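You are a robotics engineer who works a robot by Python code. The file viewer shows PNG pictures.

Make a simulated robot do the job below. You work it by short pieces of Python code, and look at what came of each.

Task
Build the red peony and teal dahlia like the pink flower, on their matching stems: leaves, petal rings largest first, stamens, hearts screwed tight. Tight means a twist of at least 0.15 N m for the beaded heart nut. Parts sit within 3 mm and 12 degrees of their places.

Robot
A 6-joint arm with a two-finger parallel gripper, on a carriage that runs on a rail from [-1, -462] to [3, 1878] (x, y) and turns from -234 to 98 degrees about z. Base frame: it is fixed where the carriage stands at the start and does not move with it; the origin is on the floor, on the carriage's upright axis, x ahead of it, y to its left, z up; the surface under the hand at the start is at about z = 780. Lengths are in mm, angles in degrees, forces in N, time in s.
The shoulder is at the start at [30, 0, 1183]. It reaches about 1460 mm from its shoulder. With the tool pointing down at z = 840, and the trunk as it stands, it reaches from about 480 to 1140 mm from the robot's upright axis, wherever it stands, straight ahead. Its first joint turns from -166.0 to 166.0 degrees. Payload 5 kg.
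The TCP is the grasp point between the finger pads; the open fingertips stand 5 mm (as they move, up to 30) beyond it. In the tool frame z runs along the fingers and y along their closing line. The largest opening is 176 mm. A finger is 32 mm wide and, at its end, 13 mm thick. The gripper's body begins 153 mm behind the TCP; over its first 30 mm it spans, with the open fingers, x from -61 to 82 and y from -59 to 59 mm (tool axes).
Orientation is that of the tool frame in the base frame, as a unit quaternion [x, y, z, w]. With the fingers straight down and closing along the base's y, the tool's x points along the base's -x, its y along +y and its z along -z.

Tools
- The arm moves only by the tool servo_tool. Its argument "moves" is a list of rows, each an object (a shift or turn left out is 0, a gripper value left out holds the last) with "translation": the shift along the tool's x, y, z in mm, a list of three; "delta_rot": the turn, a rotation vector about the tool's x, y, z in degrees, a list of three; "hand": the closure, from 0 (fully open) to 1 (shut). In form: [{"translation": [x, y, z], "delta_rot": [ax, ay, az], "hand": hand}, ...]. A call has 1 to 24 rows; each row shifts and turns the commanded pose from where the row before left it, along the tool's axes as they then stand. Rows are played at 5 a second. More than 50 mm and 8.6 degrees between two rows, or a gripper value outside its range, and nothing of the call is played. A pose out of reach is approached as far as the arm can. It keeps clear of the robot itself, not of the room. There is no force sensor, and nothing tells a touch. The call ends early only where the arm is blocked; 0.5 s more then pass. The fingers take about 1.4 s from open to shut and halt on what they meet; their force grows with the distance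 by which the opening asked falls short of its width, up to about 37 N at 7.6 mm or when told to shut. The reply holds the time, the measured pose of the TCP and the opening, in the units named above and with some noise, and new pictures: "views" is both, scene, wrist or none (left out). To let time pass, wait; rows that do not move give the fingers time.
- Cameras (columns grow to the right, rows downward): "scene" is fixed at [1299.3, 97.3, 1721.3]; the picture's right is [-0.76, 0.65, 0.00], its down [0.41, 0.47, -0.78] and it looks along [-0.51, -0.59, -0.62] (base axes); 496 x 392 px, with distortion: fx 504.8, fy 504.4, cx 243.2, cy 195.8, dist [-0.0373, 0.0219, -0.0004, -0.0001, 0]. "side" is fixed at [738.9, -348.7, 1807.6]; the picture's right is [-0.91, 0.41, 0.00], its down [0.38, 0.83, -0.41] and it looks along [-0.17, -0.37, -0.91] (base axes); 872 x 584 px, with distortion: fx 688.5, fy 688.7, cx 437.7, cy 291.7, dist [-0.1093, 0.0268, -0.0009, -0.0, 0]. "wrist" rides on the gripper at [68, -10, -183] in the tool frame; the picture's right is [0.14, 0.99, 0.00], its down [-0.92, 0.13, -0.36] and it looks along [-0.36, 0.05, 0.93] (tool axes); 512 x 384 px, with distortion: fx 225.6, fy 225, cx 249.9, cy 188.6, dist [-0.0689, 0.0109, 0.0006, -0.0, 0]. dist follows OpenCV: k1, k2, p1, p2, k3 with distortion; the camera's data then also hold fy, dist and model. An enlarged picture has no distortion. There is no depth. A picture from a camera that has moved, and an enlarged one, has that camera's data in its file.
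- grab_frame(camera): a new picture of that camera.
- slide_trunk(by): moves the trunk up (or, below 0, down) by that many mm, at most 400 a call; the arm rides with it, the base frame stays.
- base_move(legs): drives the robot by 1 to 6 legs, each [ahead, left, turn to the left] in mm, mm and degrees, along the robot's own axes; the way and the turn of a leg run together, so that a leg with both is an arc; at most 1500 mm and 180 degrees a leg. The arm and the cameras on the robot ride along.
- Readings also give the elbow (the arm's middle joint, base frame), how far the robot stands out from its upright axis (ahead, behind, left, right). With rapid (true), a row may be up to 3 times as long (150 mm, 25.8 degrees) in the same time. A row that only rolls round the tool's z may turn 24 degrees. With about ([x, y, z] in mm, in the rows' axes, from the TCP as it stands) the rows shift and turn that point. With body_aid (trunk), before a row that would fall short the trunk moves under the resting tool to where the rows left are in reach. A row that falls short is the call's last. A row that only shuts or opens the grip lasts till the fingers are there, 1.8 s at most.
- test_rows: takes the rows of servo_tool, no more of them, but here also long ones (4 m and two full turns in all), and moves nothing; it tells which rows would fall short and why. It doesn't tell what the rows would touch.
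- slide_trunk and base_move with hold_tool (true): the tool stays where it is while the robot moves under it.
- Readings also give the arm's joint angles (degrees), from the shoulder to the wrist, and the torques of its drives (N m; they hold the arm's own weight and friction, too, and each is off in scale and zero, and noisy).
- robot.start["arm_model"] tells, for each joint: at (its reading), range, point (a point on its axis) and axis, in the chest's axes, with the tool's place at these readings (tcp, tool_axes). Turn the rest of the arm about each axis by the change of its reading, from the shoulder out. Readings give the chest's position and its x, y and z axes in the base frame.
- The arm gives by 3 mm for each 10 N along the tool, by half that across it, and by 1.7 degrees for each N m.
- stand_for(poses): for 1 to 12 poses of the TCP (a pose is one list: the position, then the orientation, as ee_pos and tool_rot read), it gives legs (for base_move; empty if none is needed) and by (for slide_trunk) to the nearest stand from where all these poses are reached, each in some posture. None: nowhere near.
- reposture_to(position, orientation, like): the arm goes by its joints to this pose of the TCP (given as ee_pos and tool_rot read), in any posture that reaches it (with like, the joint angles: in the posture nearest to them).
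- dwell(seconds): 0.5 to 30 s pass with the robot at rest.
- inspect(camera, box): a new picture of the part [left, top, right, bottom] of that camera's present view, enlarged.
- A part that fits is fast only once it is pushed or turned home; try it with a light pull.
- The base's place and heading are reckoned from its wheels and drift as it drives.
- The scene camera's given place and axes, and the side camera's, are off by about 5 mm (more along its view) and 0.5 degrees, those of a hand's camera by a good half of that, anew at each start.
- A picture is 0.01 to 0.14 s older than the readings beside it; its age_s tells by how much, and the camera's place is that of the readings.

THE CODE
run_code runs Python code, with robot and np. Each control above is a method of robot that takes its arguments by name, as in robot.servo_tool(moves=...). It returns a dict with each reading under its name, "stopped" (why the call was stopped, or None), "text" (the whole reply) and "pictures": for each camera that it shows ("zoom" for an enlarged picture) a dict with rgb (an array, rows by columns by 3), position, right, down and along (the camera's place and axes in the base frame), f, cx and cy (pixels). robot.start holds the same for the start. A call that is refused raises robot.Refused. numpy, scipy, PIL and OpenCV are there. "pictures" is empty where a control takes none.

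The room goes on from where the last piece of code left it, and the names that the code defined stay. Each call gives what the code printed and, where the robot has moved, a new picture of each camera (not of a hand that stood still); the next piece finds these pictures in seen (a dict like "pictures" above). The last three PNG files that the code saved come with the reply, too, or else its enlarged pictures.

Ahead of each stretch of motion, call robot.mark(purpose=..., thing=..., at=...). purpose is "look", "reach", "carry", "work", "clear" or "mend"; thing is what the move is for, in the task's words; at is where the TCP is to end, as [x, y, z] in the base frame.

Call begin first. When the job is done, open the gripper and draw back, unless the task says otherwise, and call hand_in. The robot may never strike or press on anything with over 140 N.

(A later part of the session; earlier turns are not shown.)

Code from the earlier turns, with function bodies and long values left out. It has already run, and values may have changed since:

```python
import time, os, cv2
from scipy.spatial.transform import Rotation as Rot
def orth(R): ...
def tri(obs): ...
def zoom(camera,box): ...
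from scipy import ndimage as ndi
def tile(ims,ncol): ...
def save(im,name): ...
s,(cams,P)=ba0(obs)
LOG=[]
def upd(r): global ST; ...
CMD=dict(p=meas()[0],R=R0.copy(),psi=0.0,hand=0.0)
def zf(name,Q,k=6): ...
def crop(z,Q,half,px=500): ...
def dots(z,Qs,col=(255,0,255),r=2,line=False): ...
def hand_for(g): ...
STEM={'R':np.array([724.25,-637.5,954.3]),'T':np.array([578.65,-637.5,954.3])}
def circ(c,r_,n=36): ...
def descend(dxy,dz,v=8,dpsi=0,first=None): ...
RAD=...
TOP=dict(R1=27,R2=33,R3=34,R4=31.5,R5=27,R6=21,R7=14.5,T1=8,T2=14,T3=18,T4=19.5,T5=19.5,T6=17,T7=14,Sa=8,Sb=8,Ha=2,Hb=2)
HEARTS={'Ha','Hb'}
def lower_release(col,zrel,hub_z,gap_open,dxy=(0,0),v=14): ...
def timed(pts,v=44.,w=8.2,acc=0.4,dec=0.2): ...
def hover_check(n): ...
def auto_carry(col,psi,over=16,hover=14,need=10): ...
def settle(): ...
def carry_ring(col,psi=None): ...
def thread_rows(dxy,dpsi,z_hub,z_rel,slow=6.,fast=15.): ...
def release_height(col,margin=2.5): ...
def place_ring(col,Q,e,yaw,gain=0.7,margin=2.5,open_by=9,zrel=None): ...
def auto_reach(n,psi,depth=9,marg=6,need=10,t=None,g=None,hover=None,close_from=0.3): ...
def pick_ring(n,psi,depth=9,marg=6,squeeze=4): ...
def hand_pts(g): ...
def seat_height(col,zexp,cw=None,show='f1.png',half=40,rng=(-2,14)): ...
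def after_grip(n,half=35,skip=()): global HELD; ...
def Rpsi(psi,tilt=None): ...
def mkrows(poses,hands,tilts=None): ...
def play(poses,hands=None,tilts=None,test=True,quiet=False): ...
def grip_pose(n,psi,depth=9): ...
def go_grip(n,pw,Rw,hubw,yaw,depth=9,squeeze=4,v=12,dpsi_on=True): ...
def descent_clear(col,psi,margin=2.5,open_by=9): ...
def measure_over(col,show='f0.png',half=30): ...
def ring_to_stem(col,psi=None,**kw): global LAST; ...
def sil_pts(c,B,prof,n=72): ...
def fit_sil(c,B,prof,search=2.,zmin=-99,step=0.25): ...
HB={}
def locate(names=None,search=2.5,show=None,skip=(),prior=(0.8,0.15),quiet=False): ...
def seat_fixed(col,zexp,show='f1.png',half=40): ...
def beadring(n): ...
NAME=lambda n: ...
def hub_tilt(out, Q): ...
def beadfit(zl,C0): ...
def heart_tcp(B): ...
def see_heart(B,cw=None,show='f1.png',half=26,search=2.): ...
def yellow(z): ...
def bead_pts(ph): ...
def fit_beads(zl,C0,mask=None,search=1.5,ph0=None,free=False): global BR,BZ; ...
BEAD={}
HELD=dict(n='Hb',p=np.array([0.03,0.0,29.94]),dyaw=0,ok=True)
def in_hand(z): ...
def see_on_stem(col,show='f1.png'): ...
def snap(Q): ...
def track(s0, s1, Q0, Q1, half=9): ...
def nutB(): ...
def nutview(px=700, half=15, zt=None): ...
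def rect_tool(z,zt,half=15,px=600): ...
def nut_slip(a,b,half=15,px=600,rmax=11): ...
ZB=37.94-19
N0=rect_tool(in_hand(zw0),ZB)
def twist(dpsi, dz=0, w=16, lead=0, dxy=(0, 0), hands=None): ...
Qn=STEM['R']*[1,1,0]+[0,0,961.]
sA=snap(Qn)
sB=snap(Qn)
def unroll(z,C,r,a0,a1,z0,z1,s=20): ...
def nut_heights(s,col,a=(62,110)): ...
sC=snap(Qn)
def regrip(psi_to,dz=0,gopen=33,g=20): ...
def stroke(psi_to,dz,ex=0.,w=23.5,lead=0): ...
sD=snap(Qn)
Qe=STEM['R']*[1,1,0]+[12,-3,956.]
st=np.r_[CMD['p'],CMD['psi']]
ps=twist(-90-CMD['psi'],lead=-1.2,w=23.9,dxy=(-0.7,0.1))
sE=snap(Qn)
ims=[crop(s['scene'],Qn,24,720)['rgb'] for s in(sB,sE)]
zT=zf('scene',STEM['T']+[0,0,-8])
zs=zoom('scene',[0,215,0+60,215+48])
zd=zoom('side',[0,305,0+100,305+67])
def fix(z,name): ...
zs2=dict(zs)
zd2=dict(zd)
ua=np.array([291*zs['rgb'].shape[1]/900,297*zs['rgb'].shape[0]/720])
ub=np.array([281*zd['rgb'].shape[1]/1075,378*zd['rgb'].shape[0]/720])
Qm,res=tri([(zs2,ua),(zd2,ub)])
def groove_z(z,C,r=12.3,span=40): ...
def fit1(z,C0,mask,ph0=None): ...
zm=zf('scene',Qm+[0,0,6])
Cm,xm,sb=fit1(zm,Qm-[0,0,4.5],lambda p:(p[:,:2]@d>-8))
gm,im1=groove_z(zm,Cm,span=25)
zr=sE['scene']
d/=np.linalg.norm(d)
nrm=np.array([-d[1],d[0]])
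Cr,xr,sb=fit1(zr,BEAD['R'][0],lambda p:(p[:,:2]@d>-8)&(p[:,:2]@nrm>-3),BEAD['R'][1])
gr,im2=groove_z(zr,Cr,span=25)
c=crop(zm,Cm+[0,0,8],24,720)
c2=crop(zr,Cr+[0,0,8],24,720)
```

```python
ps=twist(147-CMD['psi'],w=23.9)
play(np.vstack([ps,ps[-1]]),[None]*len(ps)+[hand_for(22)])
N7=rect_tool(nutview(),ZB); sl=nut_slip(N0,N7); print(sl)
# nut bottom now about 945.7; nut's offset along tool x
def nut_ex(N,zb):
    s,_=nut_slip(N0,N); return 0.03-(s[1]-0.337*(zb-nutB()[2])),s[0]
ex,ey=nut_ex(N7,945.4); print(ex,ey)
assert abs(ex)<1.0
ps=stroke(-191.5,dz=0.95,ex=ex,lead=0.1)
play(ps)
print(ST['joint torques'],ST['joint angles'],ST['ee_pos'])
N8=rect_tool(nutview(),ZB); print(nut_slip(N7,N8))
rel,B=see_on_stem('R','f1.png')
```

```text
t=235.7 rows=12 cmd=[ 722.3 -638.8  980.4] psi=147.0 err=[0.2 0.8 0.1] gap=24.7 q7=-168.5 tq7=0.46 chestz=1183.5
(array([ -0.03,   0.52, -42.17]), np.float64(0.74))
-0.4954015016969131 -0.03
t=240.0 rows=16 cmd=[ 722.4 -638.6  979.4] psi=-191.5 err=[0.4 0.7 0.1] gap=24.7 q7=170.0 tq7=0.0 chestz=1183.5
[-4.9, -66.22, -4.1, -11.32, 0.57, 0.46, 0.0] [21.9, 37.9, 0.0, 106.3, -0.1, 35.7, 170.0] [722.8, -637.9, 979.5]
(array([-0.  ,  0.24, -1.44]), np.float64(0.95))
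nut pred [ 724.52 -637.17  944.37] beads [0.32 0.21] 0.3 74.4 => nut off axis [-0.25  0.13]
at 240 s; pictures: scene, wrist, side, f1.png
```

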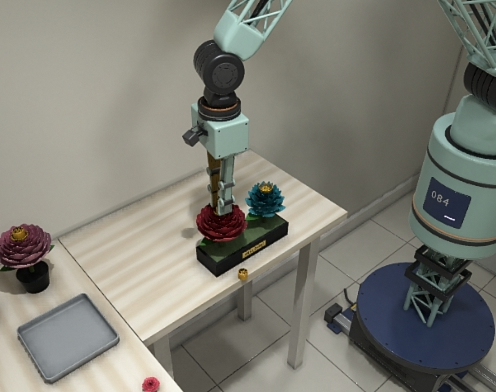

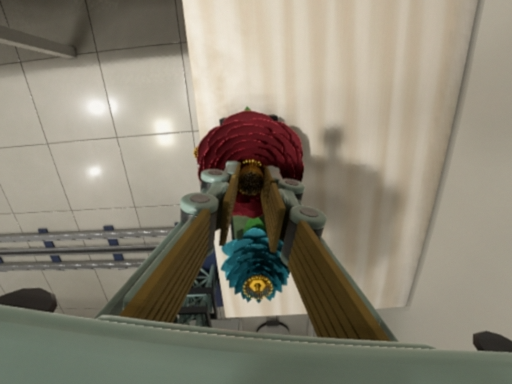

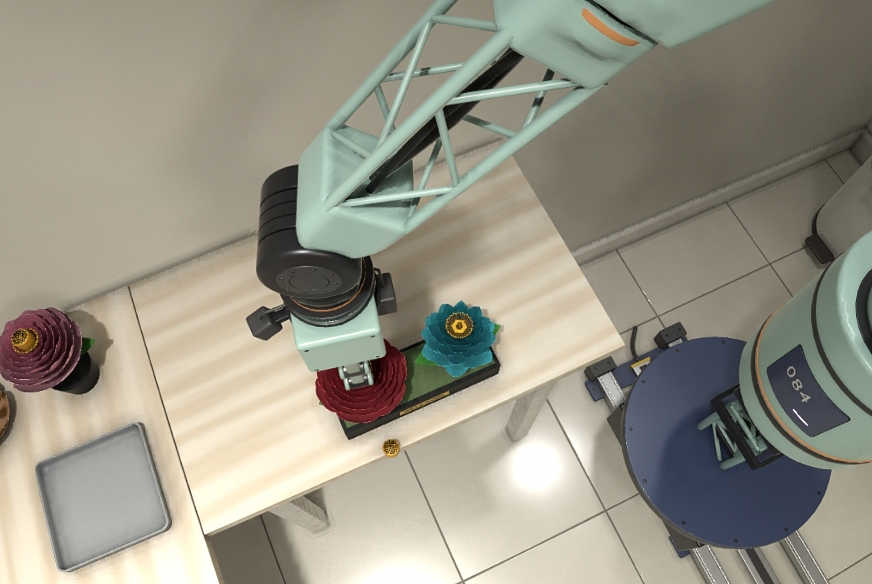

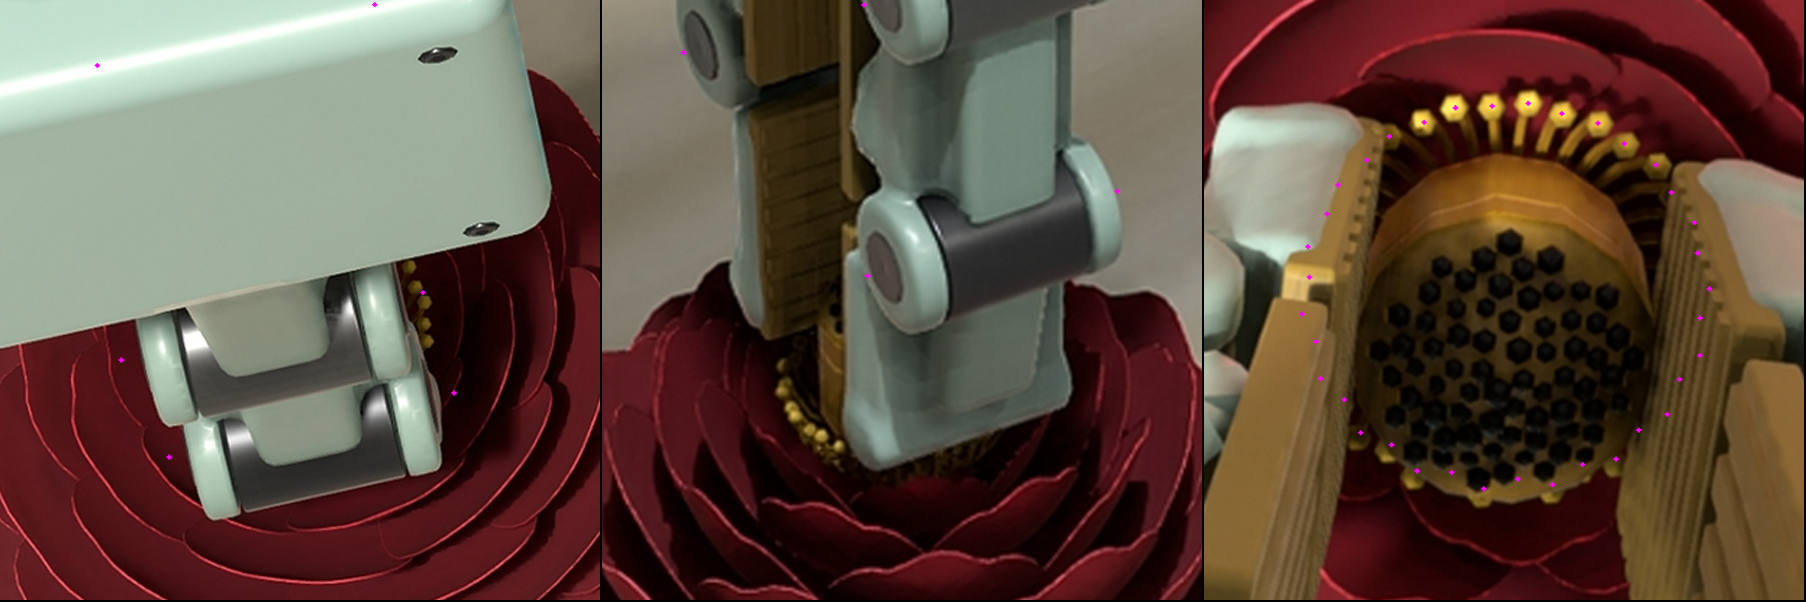

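```python
def torques(n=3):
    T=[]
    for i in range(n): settle(); T.append(ST['joint torques']+[ST['joint angles'][6]])
    T=np.array(T); print(T[:,[1,4,5,6,7]].tolist(),'mean tq7',T[:,6].mean().round(2)); return T
T=torques(2)
def stand_check():
    o=[]
    for cn in('side','scene'):
        z=zf(cn,STEM['T']+[0,0,-6]); o.append(z)
    C,x,sb=fit_beads(o,BEAD['T'][0],search=2.1,ph0=BEAD['T'][1]); print('teal beads moved',(C-BEAD['T'][0]).round(2),'turn',round(x[0]-BEAD['T'][1],2),round(sb,1))
    return C
stand_check()
sF=snap(Qn)
ims=[]
for s in(sC,sD,sF):
    c=crop(s['scene'],Qe,13,600); ims.append(np.clip(c['rgb'].astype(float)*1.9,0,255).astype(np.uint8))
im=np.ascontiguousarray(tile(ims,3))
for y in range(0,600,60): im[y,::6]=(255,255,255)
save(im,'f1.png')
```

```text
[[-67.1, 0.36, 0.29, 0.45, 170.0], [-67.13, 0.62, 0.36, 0.35, 169.9]] mean tq7 0.4
teal beads moved [0.19 0.04 0.  ] turn -0.06 85.0
at 241 s; pictures: scene, wrist, side, f1.png
```

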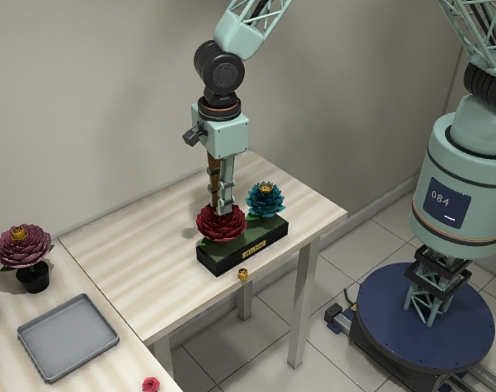

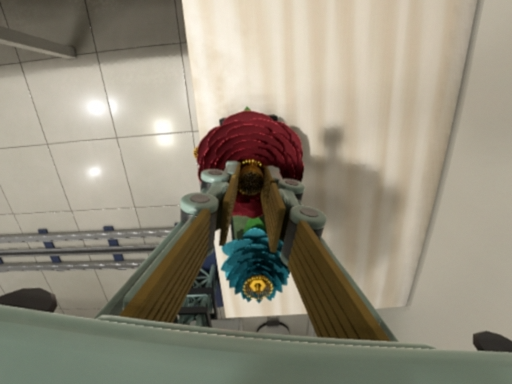

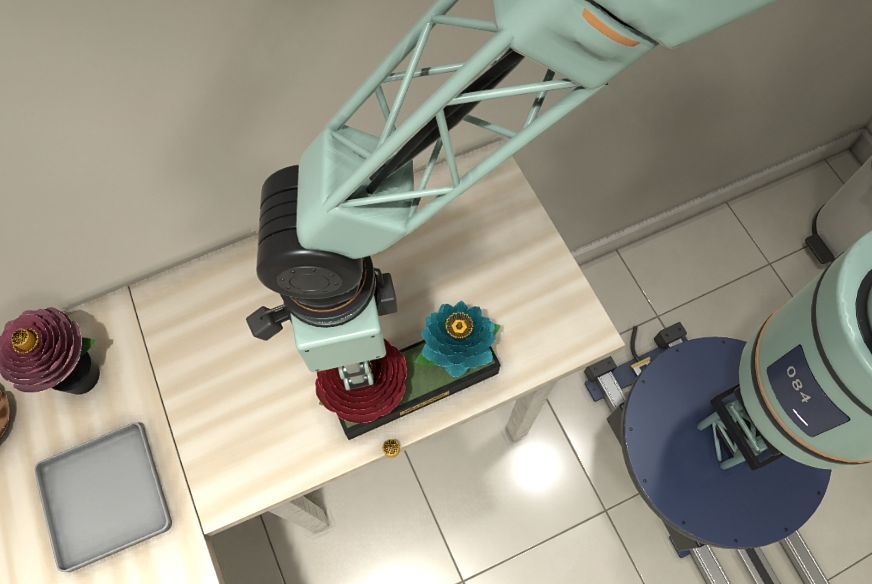

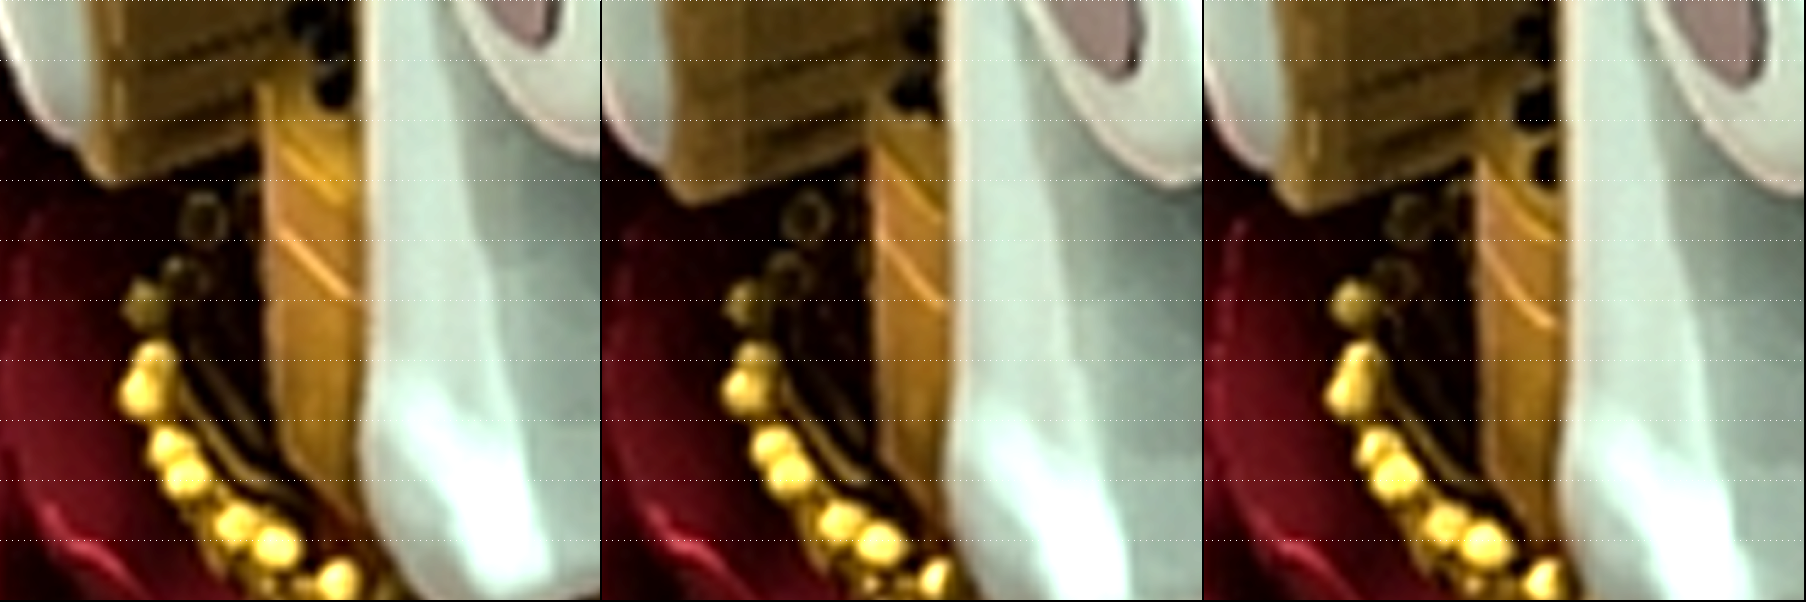

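```python
def regrip(psi_to,p_to,gopen=33,g=22):
    st=np.r_[CMD['p'],CMD['psi']]; d=np.array(p_to)-CMD['p']
    ps=twist(psi_to-CMD['psi'],dz=0,lead=-d[2],w=23.9,dxy=d[:2])
    P=np.vstack([st,ps,ps[-1]]); H=[hand_for(gopen)]*(1+len(ps))+[hand_for(g)]
    return play(P,H)
regrip(147,[722.3,-638.85,980.0])
N9=rect_tool(nutview(),ZB); print(nut_slip(N0,N9))
play(stroke(-90,dz=0.66,ex=-0.25,lead=0.1))
T=torques(1)
N10=rect_tool(nutview(),ZB); print(nut_slip(N9,N10))
sG=snap(Qn)
def red_h(s,col='R'):
    zr=s['scene']; d=(zr['pos']-BEAD[col][0])[:2]; d/=np.linalg.norm(d); nrm=np.array([-d[1],d[0]])
    Cr,xr,sb=fit1(zr,BEAD[col][0],lambda p:(p[:,:2]@d>-8)&(p[:,:2]@nrm>0),BEAD[col][1])
    gr,im2=groove_z(zr,Cr,span=25); print(col,'beads',(Cr-BEAD[col][0]).round(2),'groove over hub top',round(gr,2),'(model 13.35)')
    c2=crop(zr,Cr+[0,0,8],24,720); dots(c2,Cr+bead_pts(xr[0]),(0,0,255),r=2); dots(c2,circ(Cr+[0,0,gr],12.3,48),(255,0,255),r=2); save(c2['rgb'],'f1.png')
    return gr
red_h(sG); print(nut_heights(sG,'R')[:2])
```

```text
t=246.2 rows=17 cmd=[ 722.3 -638.8  980. ] psi=147.0 err=[ 1.2  0.6 -0.2] gap=24.7 q7=-168.5 tq7=0.35 chestz=1183.5
(array([ -0.02,   0.69, -64.99]), np.float64(0.58))
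t=249.3 rows=11 cmd=[ 722.1 -638.5  979.2] psi=-90.0 err=[-0.1  0.5  0.8] gap=24.7 q7=68.8 tq7=0.08 chestz=1183.5
[[-68.12, 0.24, -0.46, 0.4, 68.6]] mean tq7 0.4
(array([-0.07,  0.08,  0.18]), np.float64(0.93))
R beads [0.16 0.35 0.  ] groove over hub top 13.65 (model 13.35)
(np.float64(957.35), np.float64(942.5))
at 250 s; pictures: scene, wrist, side, f1.png
```

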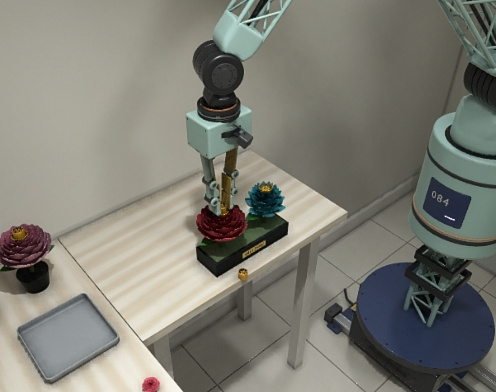

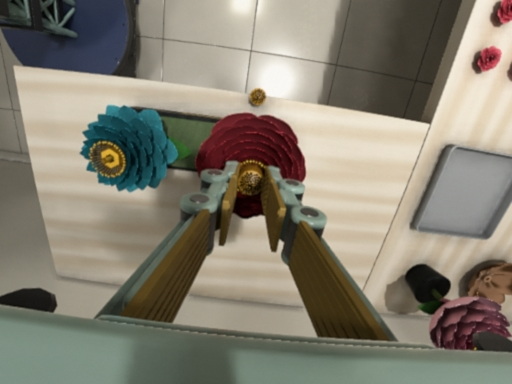

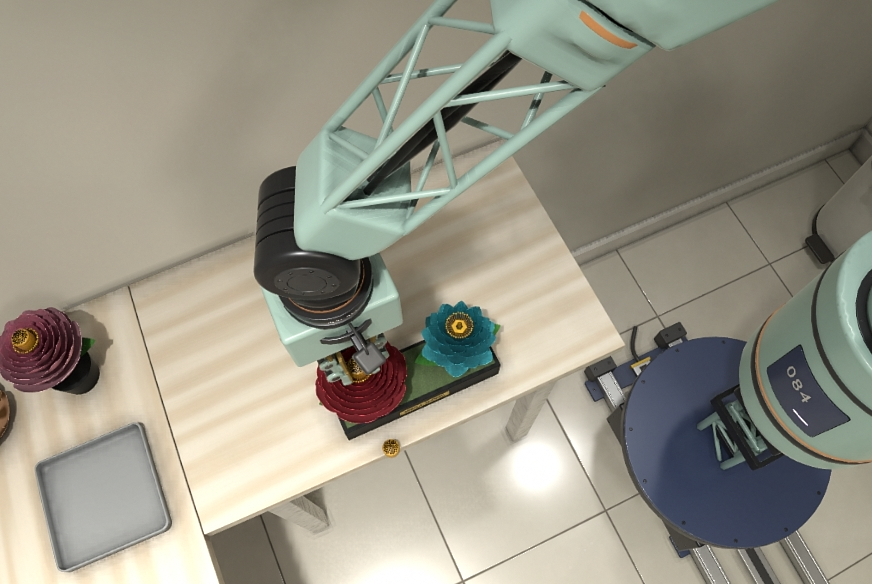

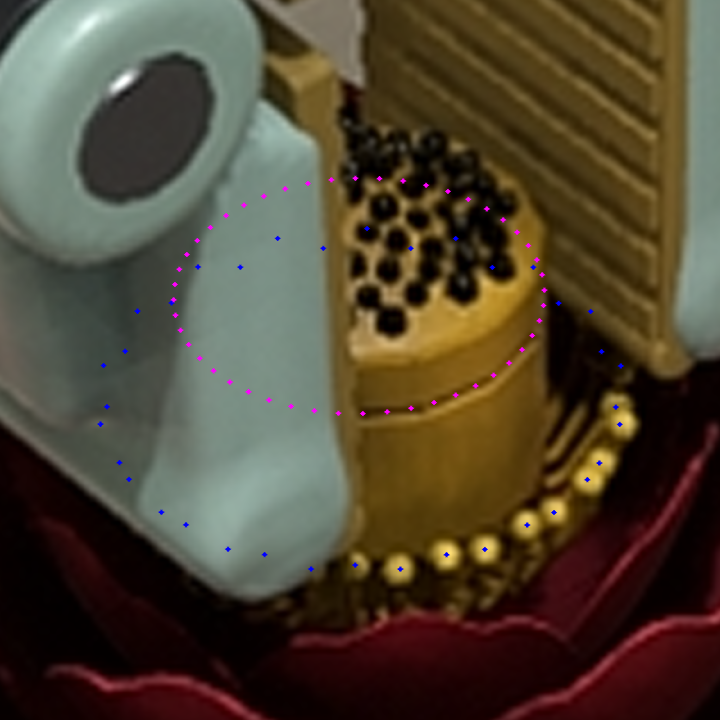

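```python
play(stroke(-191.5,dz=0.28,ex=-0.25,w=15))
T=torques(2)
N11=rect_tool(nutview(),ZB); print(nut_slip(N10,N11))
stand_check()
rel,B=see_on_stem('R','f1.png')
```

```text
t=251.8 rows=8 cmd=[ 722.3 -638.8  979. ] psi=-191.5 err=[-0.2  0.4  0.6] gap=24.7 q7=169.5 tq7=-0.01 chestz=1183.5
[[-68.21, 0.21, -0.58, 0.33, 169.3], [-67.97, 0.08, -0.49, 0.43, 169.3]] mean tq7 0.38
(array([ 0.01, -0.04,  0.06]), np.float64(0.92))
teal beads moved [0.18 0.11 0.  ] turn 0.01 85.5
nut pred [ 724.48 -637.33  943.97] beads [0.21 0.1 ] 0.1 74.2 => nut off axis [-0.17  0.08]
at 253 s; pictures: scene, wrist, side, f1.png
```

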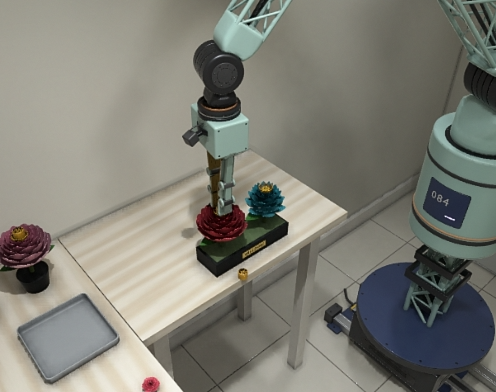

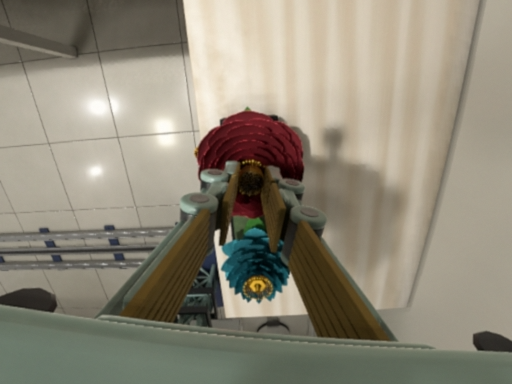

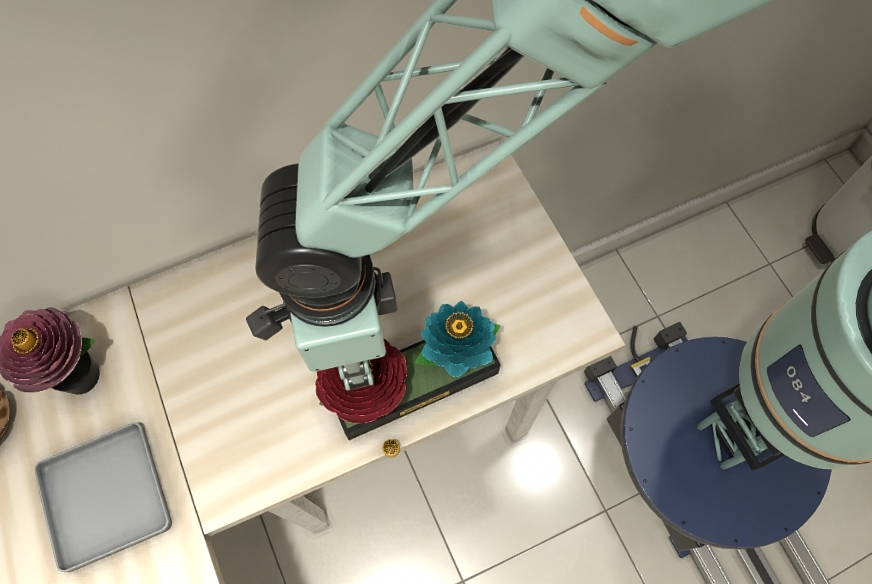

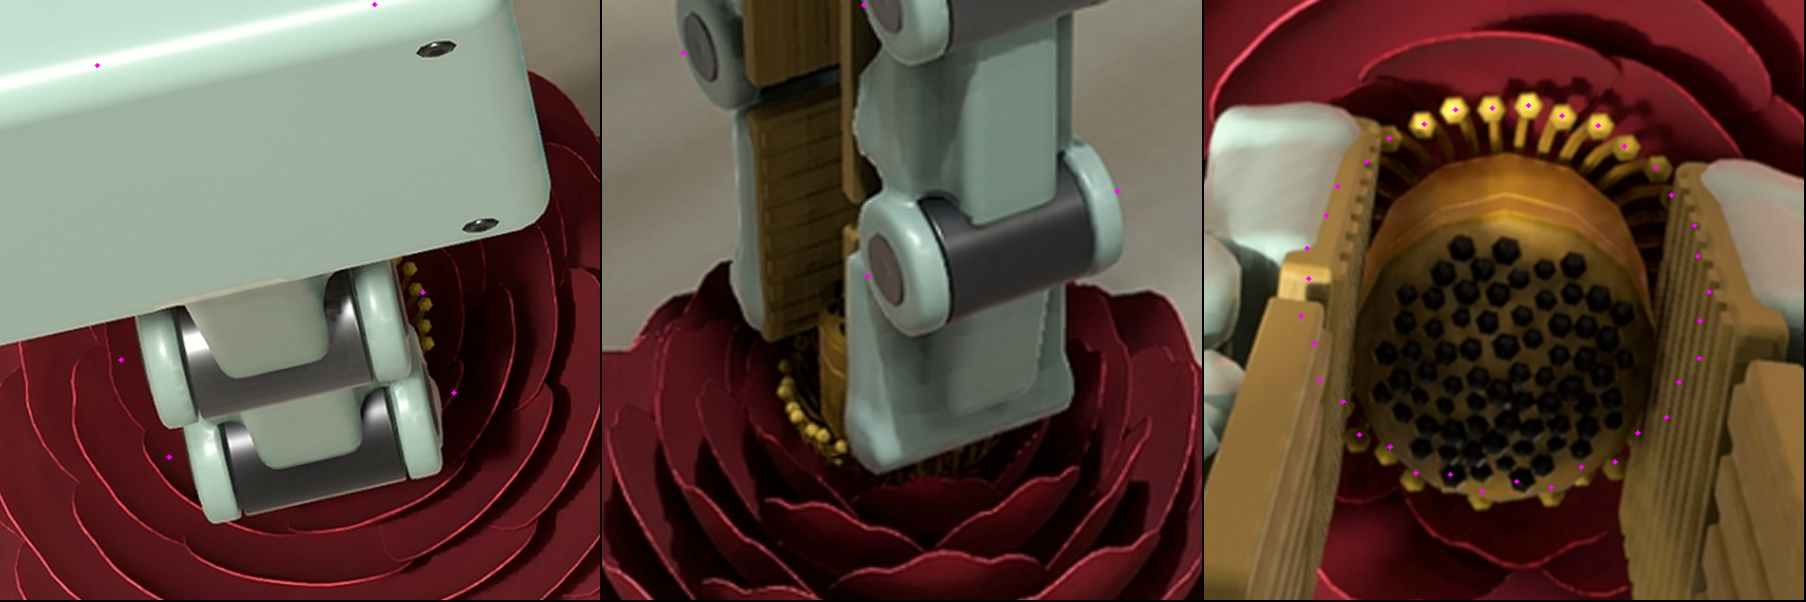

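```python
regrip(147,[722.3,-638.85,979.6])
N12=rect_tool(nutview(),ZB); print(nut_slip(N11,N12))
def step(dpsi,ex=-0.25,w=12,n=1,Nref=None):
    play(stroke(CMD['psi']+dpsi,dz=-dpsi/360,ex=ex,w=w))
    T=torques(n); N=rect_tool(nutview(),ZB); s=nut_slip(Nref,N); print('slip',s); return T,N,s[0][2]
T,N13,s=step(-57,Nref=N12)
sH=snap(Qn); red_h(sH); stand_check()
```

```text
t=258.0 rows=17 cmd=[ 722.3 -638.8  979.6] psi=147.0 err=[ 0.6  1.1 -0.1] gap=24.0 q7=-169.1 tq7=0.53 chestz=1183.5
(array([ -0.27,   0.23, -21.7 ]), np.float64(0.86))
t=259.6 rows=6 cmd=[ 722.1 -639.   979.4] psi=90.0 err=[ 0.3  0.9 -0.1] gap=24.0 q7=-112.0 tq7=0.16 chestz=1183.5
[[-67.98, 0.08, -0.54, 0.36, -112.2]] mean tq7 0.36
slip (array([-0.01,  0.02, -0.01]), np.float64(0.93))
R beads [0.02 0.4  0.  ] groove over hub top 13.2 (model 13.35)
teal beads moved [0.19 0.06 0.  ] turn -0.02 85.2
at 260 s; pictures: scene, wrist, side, f1.png
```

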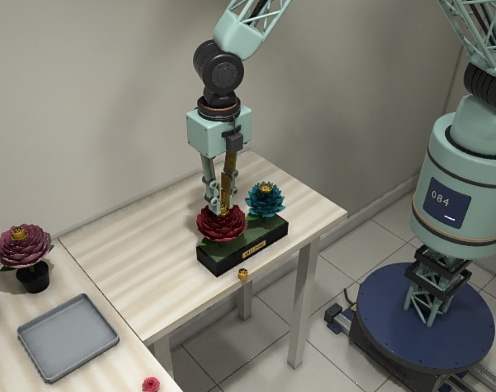

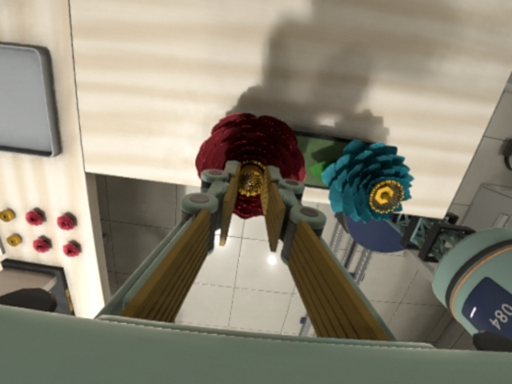

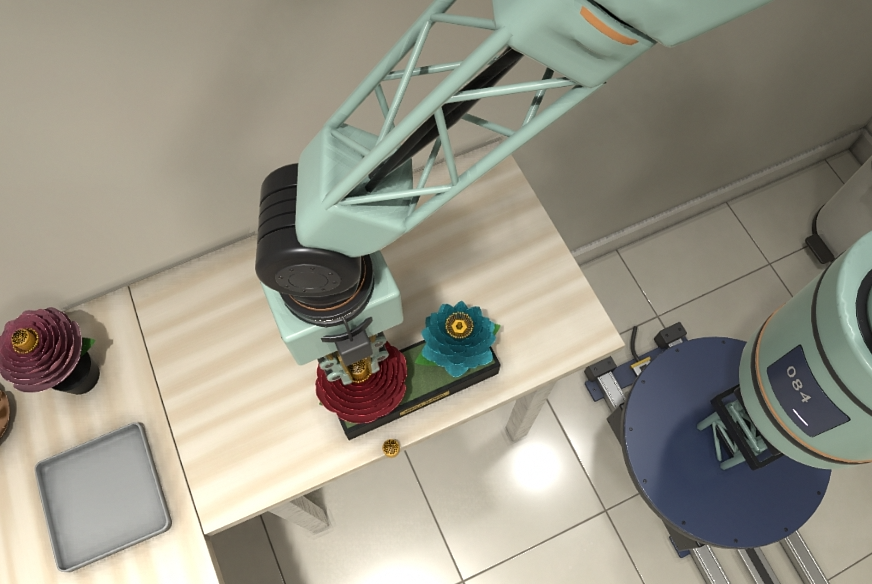

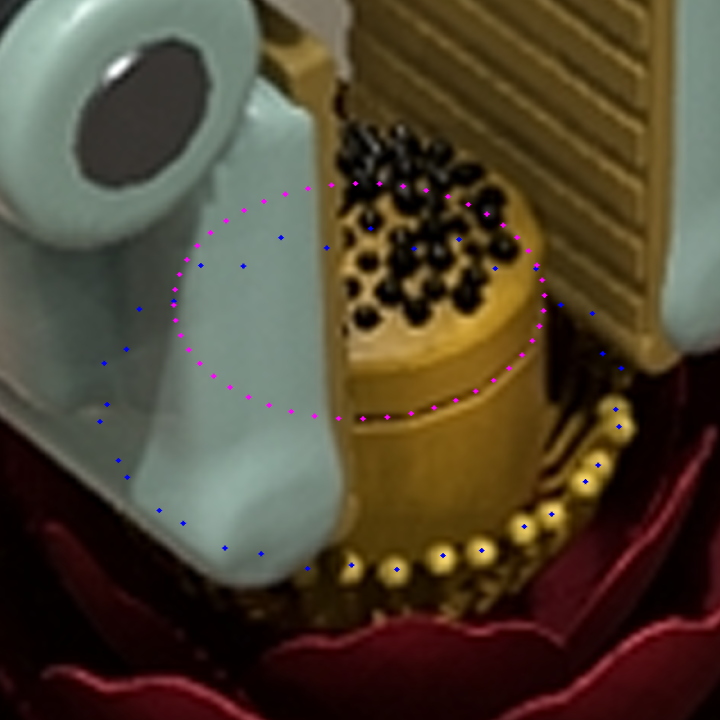

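```python
for i in range(3):
    T,N13,s=step(-50,Nref=N12,w=14)
    if abs(s)>0.8 or abs(T[0,6]-0.40)>0.16: break
stand_check()
save(tile([N12,N13],2),'f1.png')
```

```text
t=261.4 rows=5 cmd=[ 721.9 -638.9  979.3] psi=40.0 err=[0.2 1.3 0.7] gap=24.8 q7=-62.1 tq7=0.56 chestz=1183.5
[[-67.71, -0.02, -0.53, 0.57, -62.1]] mean tq7 0.57
slip (array([ -0.2 ,  -0.26, -12.29]), np.float64(0.9))
teal beads moved [0.2  0.06 0.  ] turn -0.03 85.2
at 262 s; pictures: scene, wrist, side, f1.png
```

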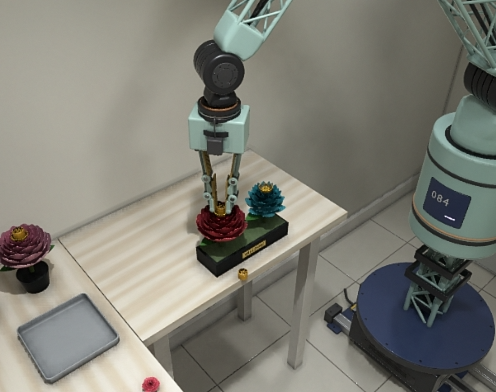

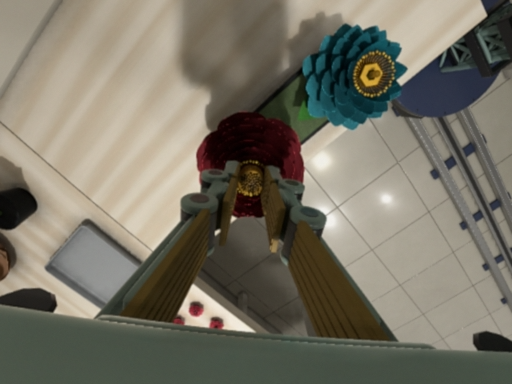

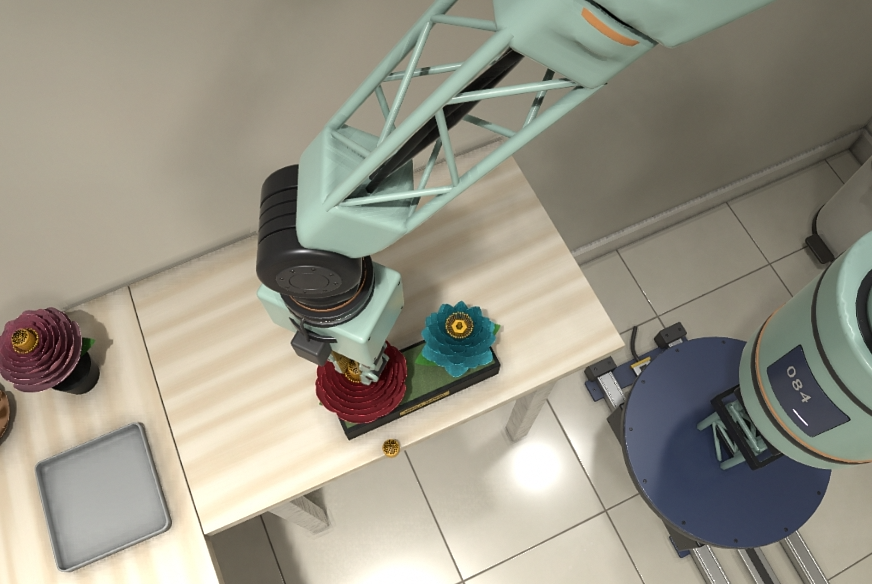

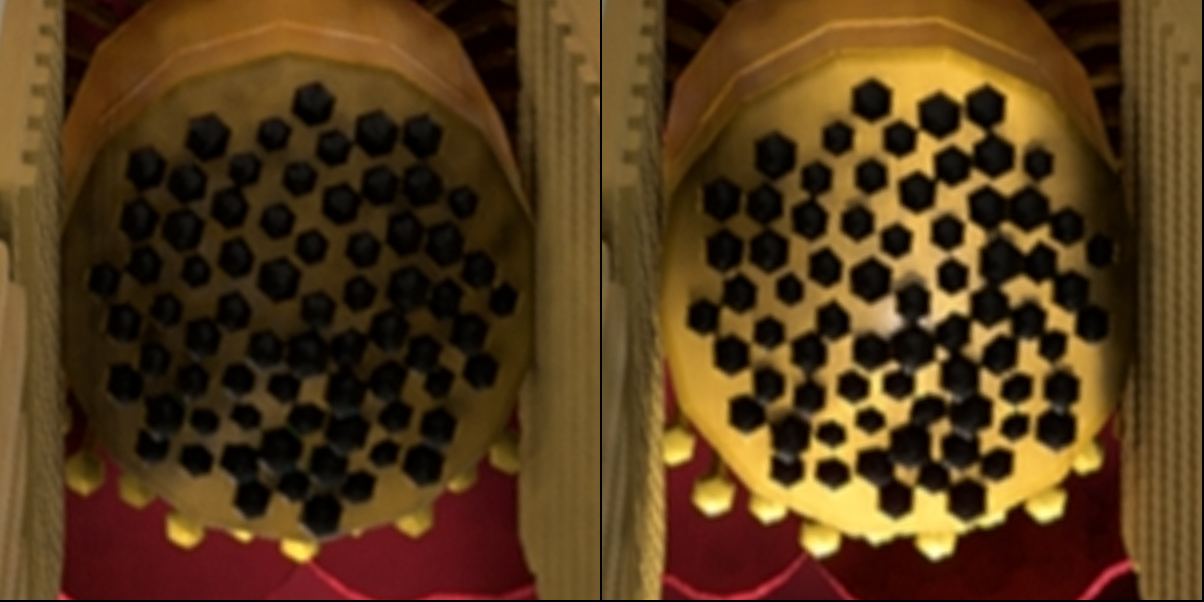

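```python
st=np.r_[CMD['p'],CMD['psi']]
ps=stroke(CMD['psi']-14,dz=0,ex=-0.25,w=6)
play(np.vstack([st,ps]),[hand_for(18.8)]*(1+len(ps)))
T=torques(3); N14=rect_tool(nutview(),ZB); print(nut_slip(N13,N14))
stand_check()
idle=np.array([l['joint torques'][6] for l in LOG[:-25] if 'joint torques' in l]); print('idle',np.median(idle),idle.std())
```

```text
t=263.5 rows=5 cmd=[ 721.9 -638.8  979.3] psi=26.0 err=[0.1 1.3 0.6] gap=24.8 q7=-48.1 tq7=0.7 chestz=1183.5
[[-68.08, 0.24, -0.58, 0.68, -47.9], [-68.04, 0.27, -0.59, 0.63, -47.9], [-67.76, 0.23, -0.6, 0.52, -47.9]] mean tq7 0.61
(array([-0.05,  0.03, -4.72]), np.float64(0.92))
teal beads moved [0.19 0.06 0.  ] turn -0.03 85.1
idle 0.43 0.10083051055881376
at 265 s; pictures: scene, wrist, side, 1116_zoom.png, 1117_zoom.png, 1118_zoom.png
```

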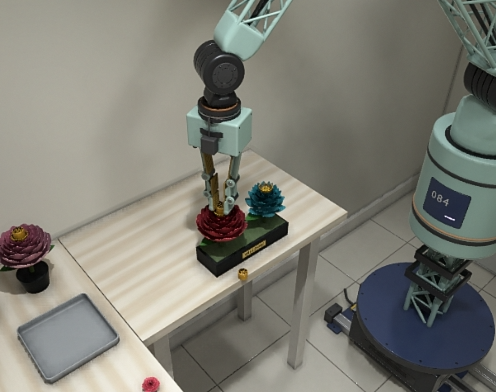

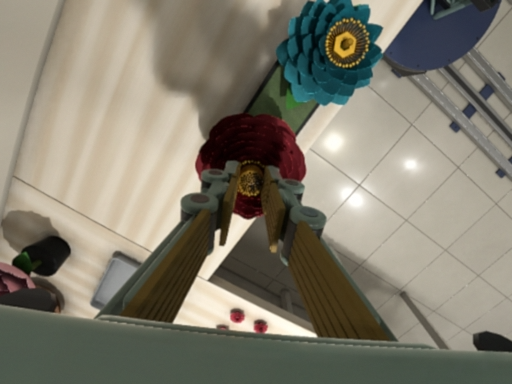

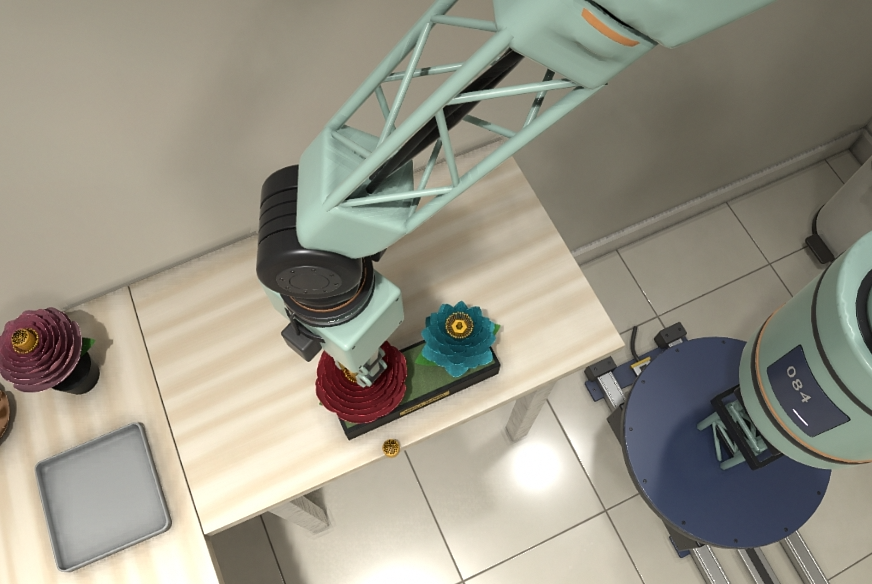

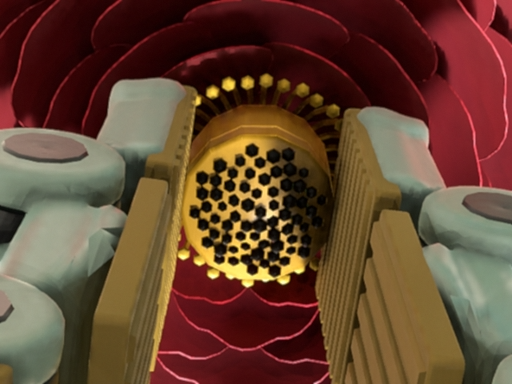

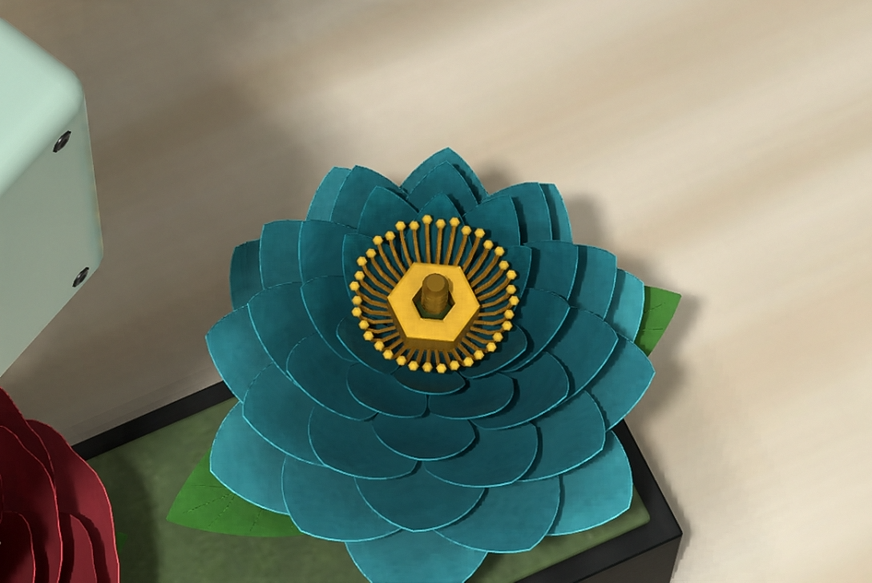

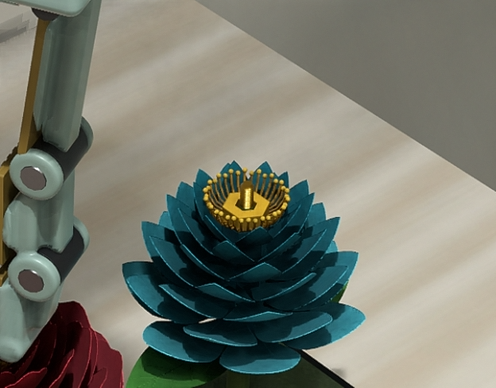

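```python
sI=snap(Qn)
robot.mark(purpose='work',thing='light pull on the red heart',at=[float(x) for x in CMD['p']+[0,0,1.8]])
play(descend([0,0],-1.8,v=1.5),test=False)
print(ST['joint torques'],ST['ee_pos'])
sJ=snap(Qn)
az=np.radians(15); Qg=STEM['R']*[1,1,0]+[0,0,962]
print('nut top moved',track(sI,sJ,Qg,Qg,half=6))
save(tile([crop(s['scene'],Qn,26,620)['rgb'] for s in(sI,sJ)]+[crop(sJ['side'],Qn,26,620)['rgb']],3),'f1.png')
print(HB,HEARTS,TOP.get('Ha'),RAD.get('Ha'),HELD)
```

```text
t=265.8 rows=3 cmd=[ 721.9 -638.8  981.1] psi=26.0 err=[ 0.1  1.3 -1.2] gap=24.8 q7=-47.8 tq7=0.61 chestz=1183.4
[-3.17, -72.8, -4.4, -15.39, 0.13, -0.52, 0.61] [722.0, -637.5, 979.9]
nut top moved (array([-0., -0., -0.]), [1.0, 1.0], array([0., 0.]))
{'Ha': array([ 723.6473387 , -556.26147197,  782.3       ]), 'Hb': array([ 940.04376401, -771.71799099,  782.3       ])} {'Ha'} 2 12.3 {'n': 'Hb', 'p': array([ 0.03,  0.  , 29.94]), 'dyaw': 0, 'ok': True}
at 266 s; pictures: scene, wrist, side, f1.png
```

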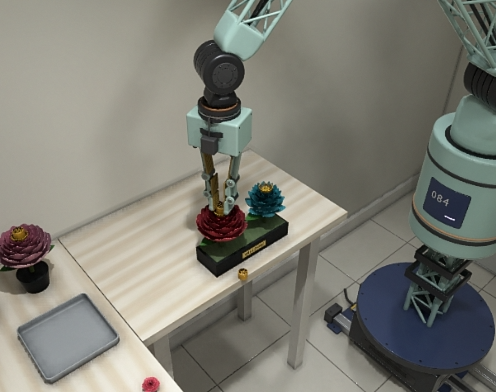

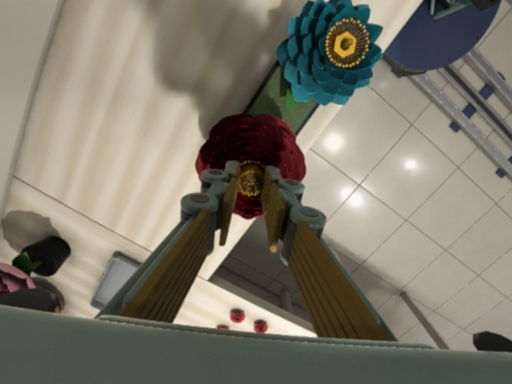

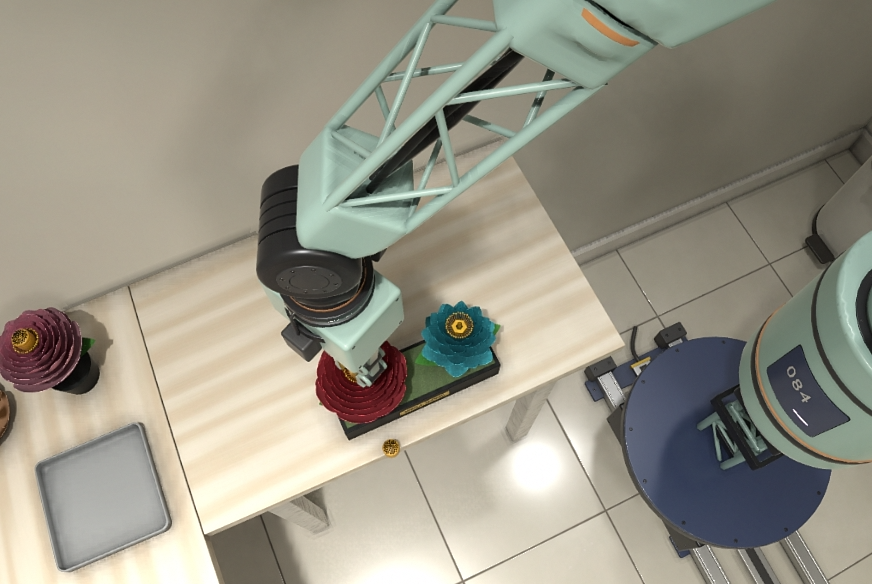

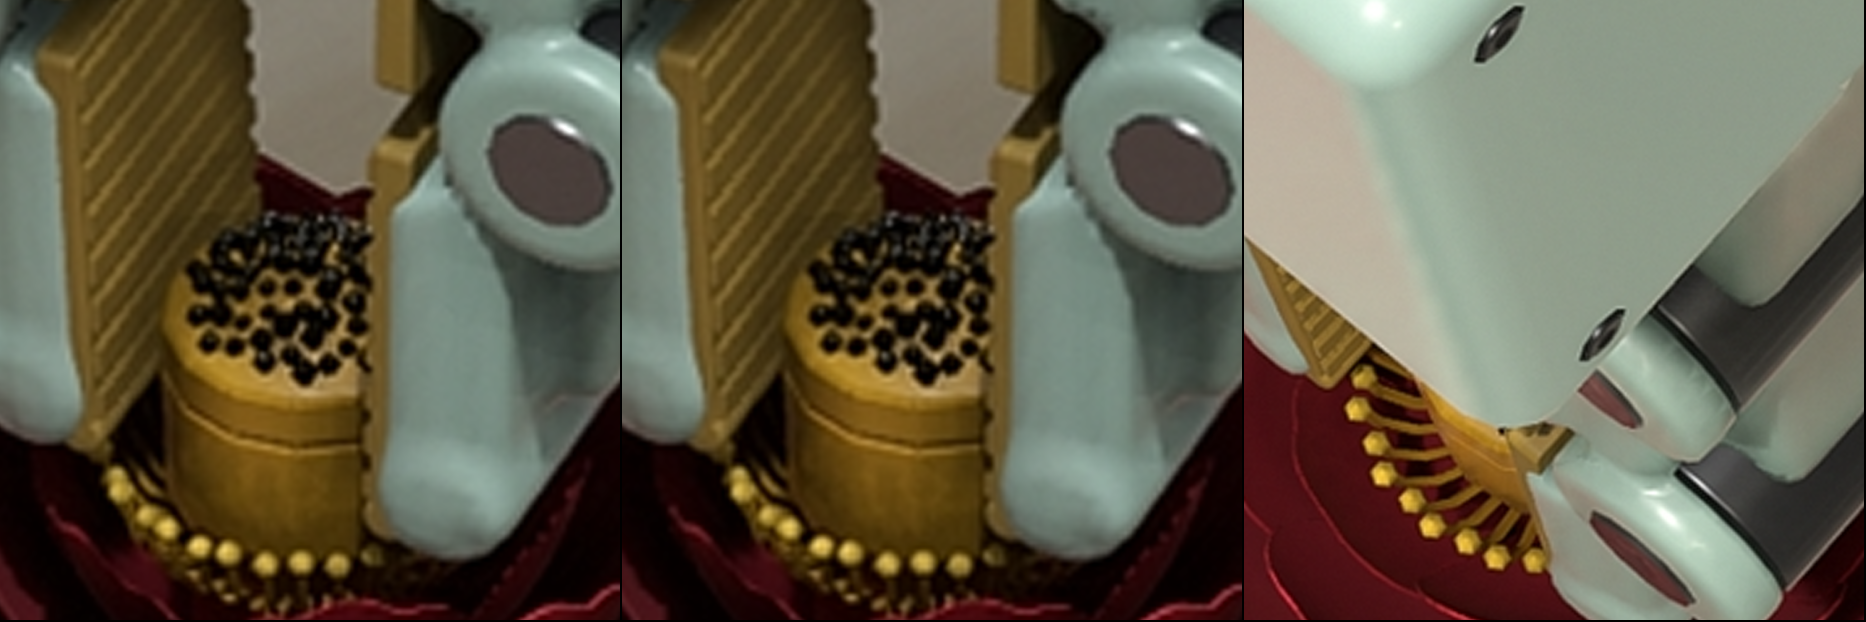

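```python
robot.mark(purpose='work',thing='heart nut on the red peony',at=[721.9,-638.7,979.8])
st=np.r_[CMD['p'],CMD['psi']]
ps=stroke(CMD['psi']-10,dz=0,lead=1.3,ex=-0.25,w=5)
play(np.vstack([st,ps]),[hand_for(15.5)]*(1+len(ps)))
T=torques(3); N15=rect_tool(nutview(),ZB); print(nut_slip(N14,N15))
stand_check()
save(tile([N14,N15],2),'f1.png')
```

```text
t=267.7 rows=4 cmd=[ 721.9 -638.8  979.8] psi=16.0 err=[0.1 1.3 0.1] gap=24.8 q7=-38.1 tq7=0.77 chestz=1183.5
[[-72.97, 0.33, -0.57, 0.62, -38.0], [-73.24, 0.39, -0.79, 0.52, -37.9], [-73.14, 0.42, -0.82, 0.53, -37.9]] mean tq7 0.56
(array([-0.  , -0.02, -0.17]), np.float64(0.93))
teal beads moved [0.2  0.04 0.  ] turn -0.05 85.1
at 269 s; pictures: scene, wrist, side, f1.png
```

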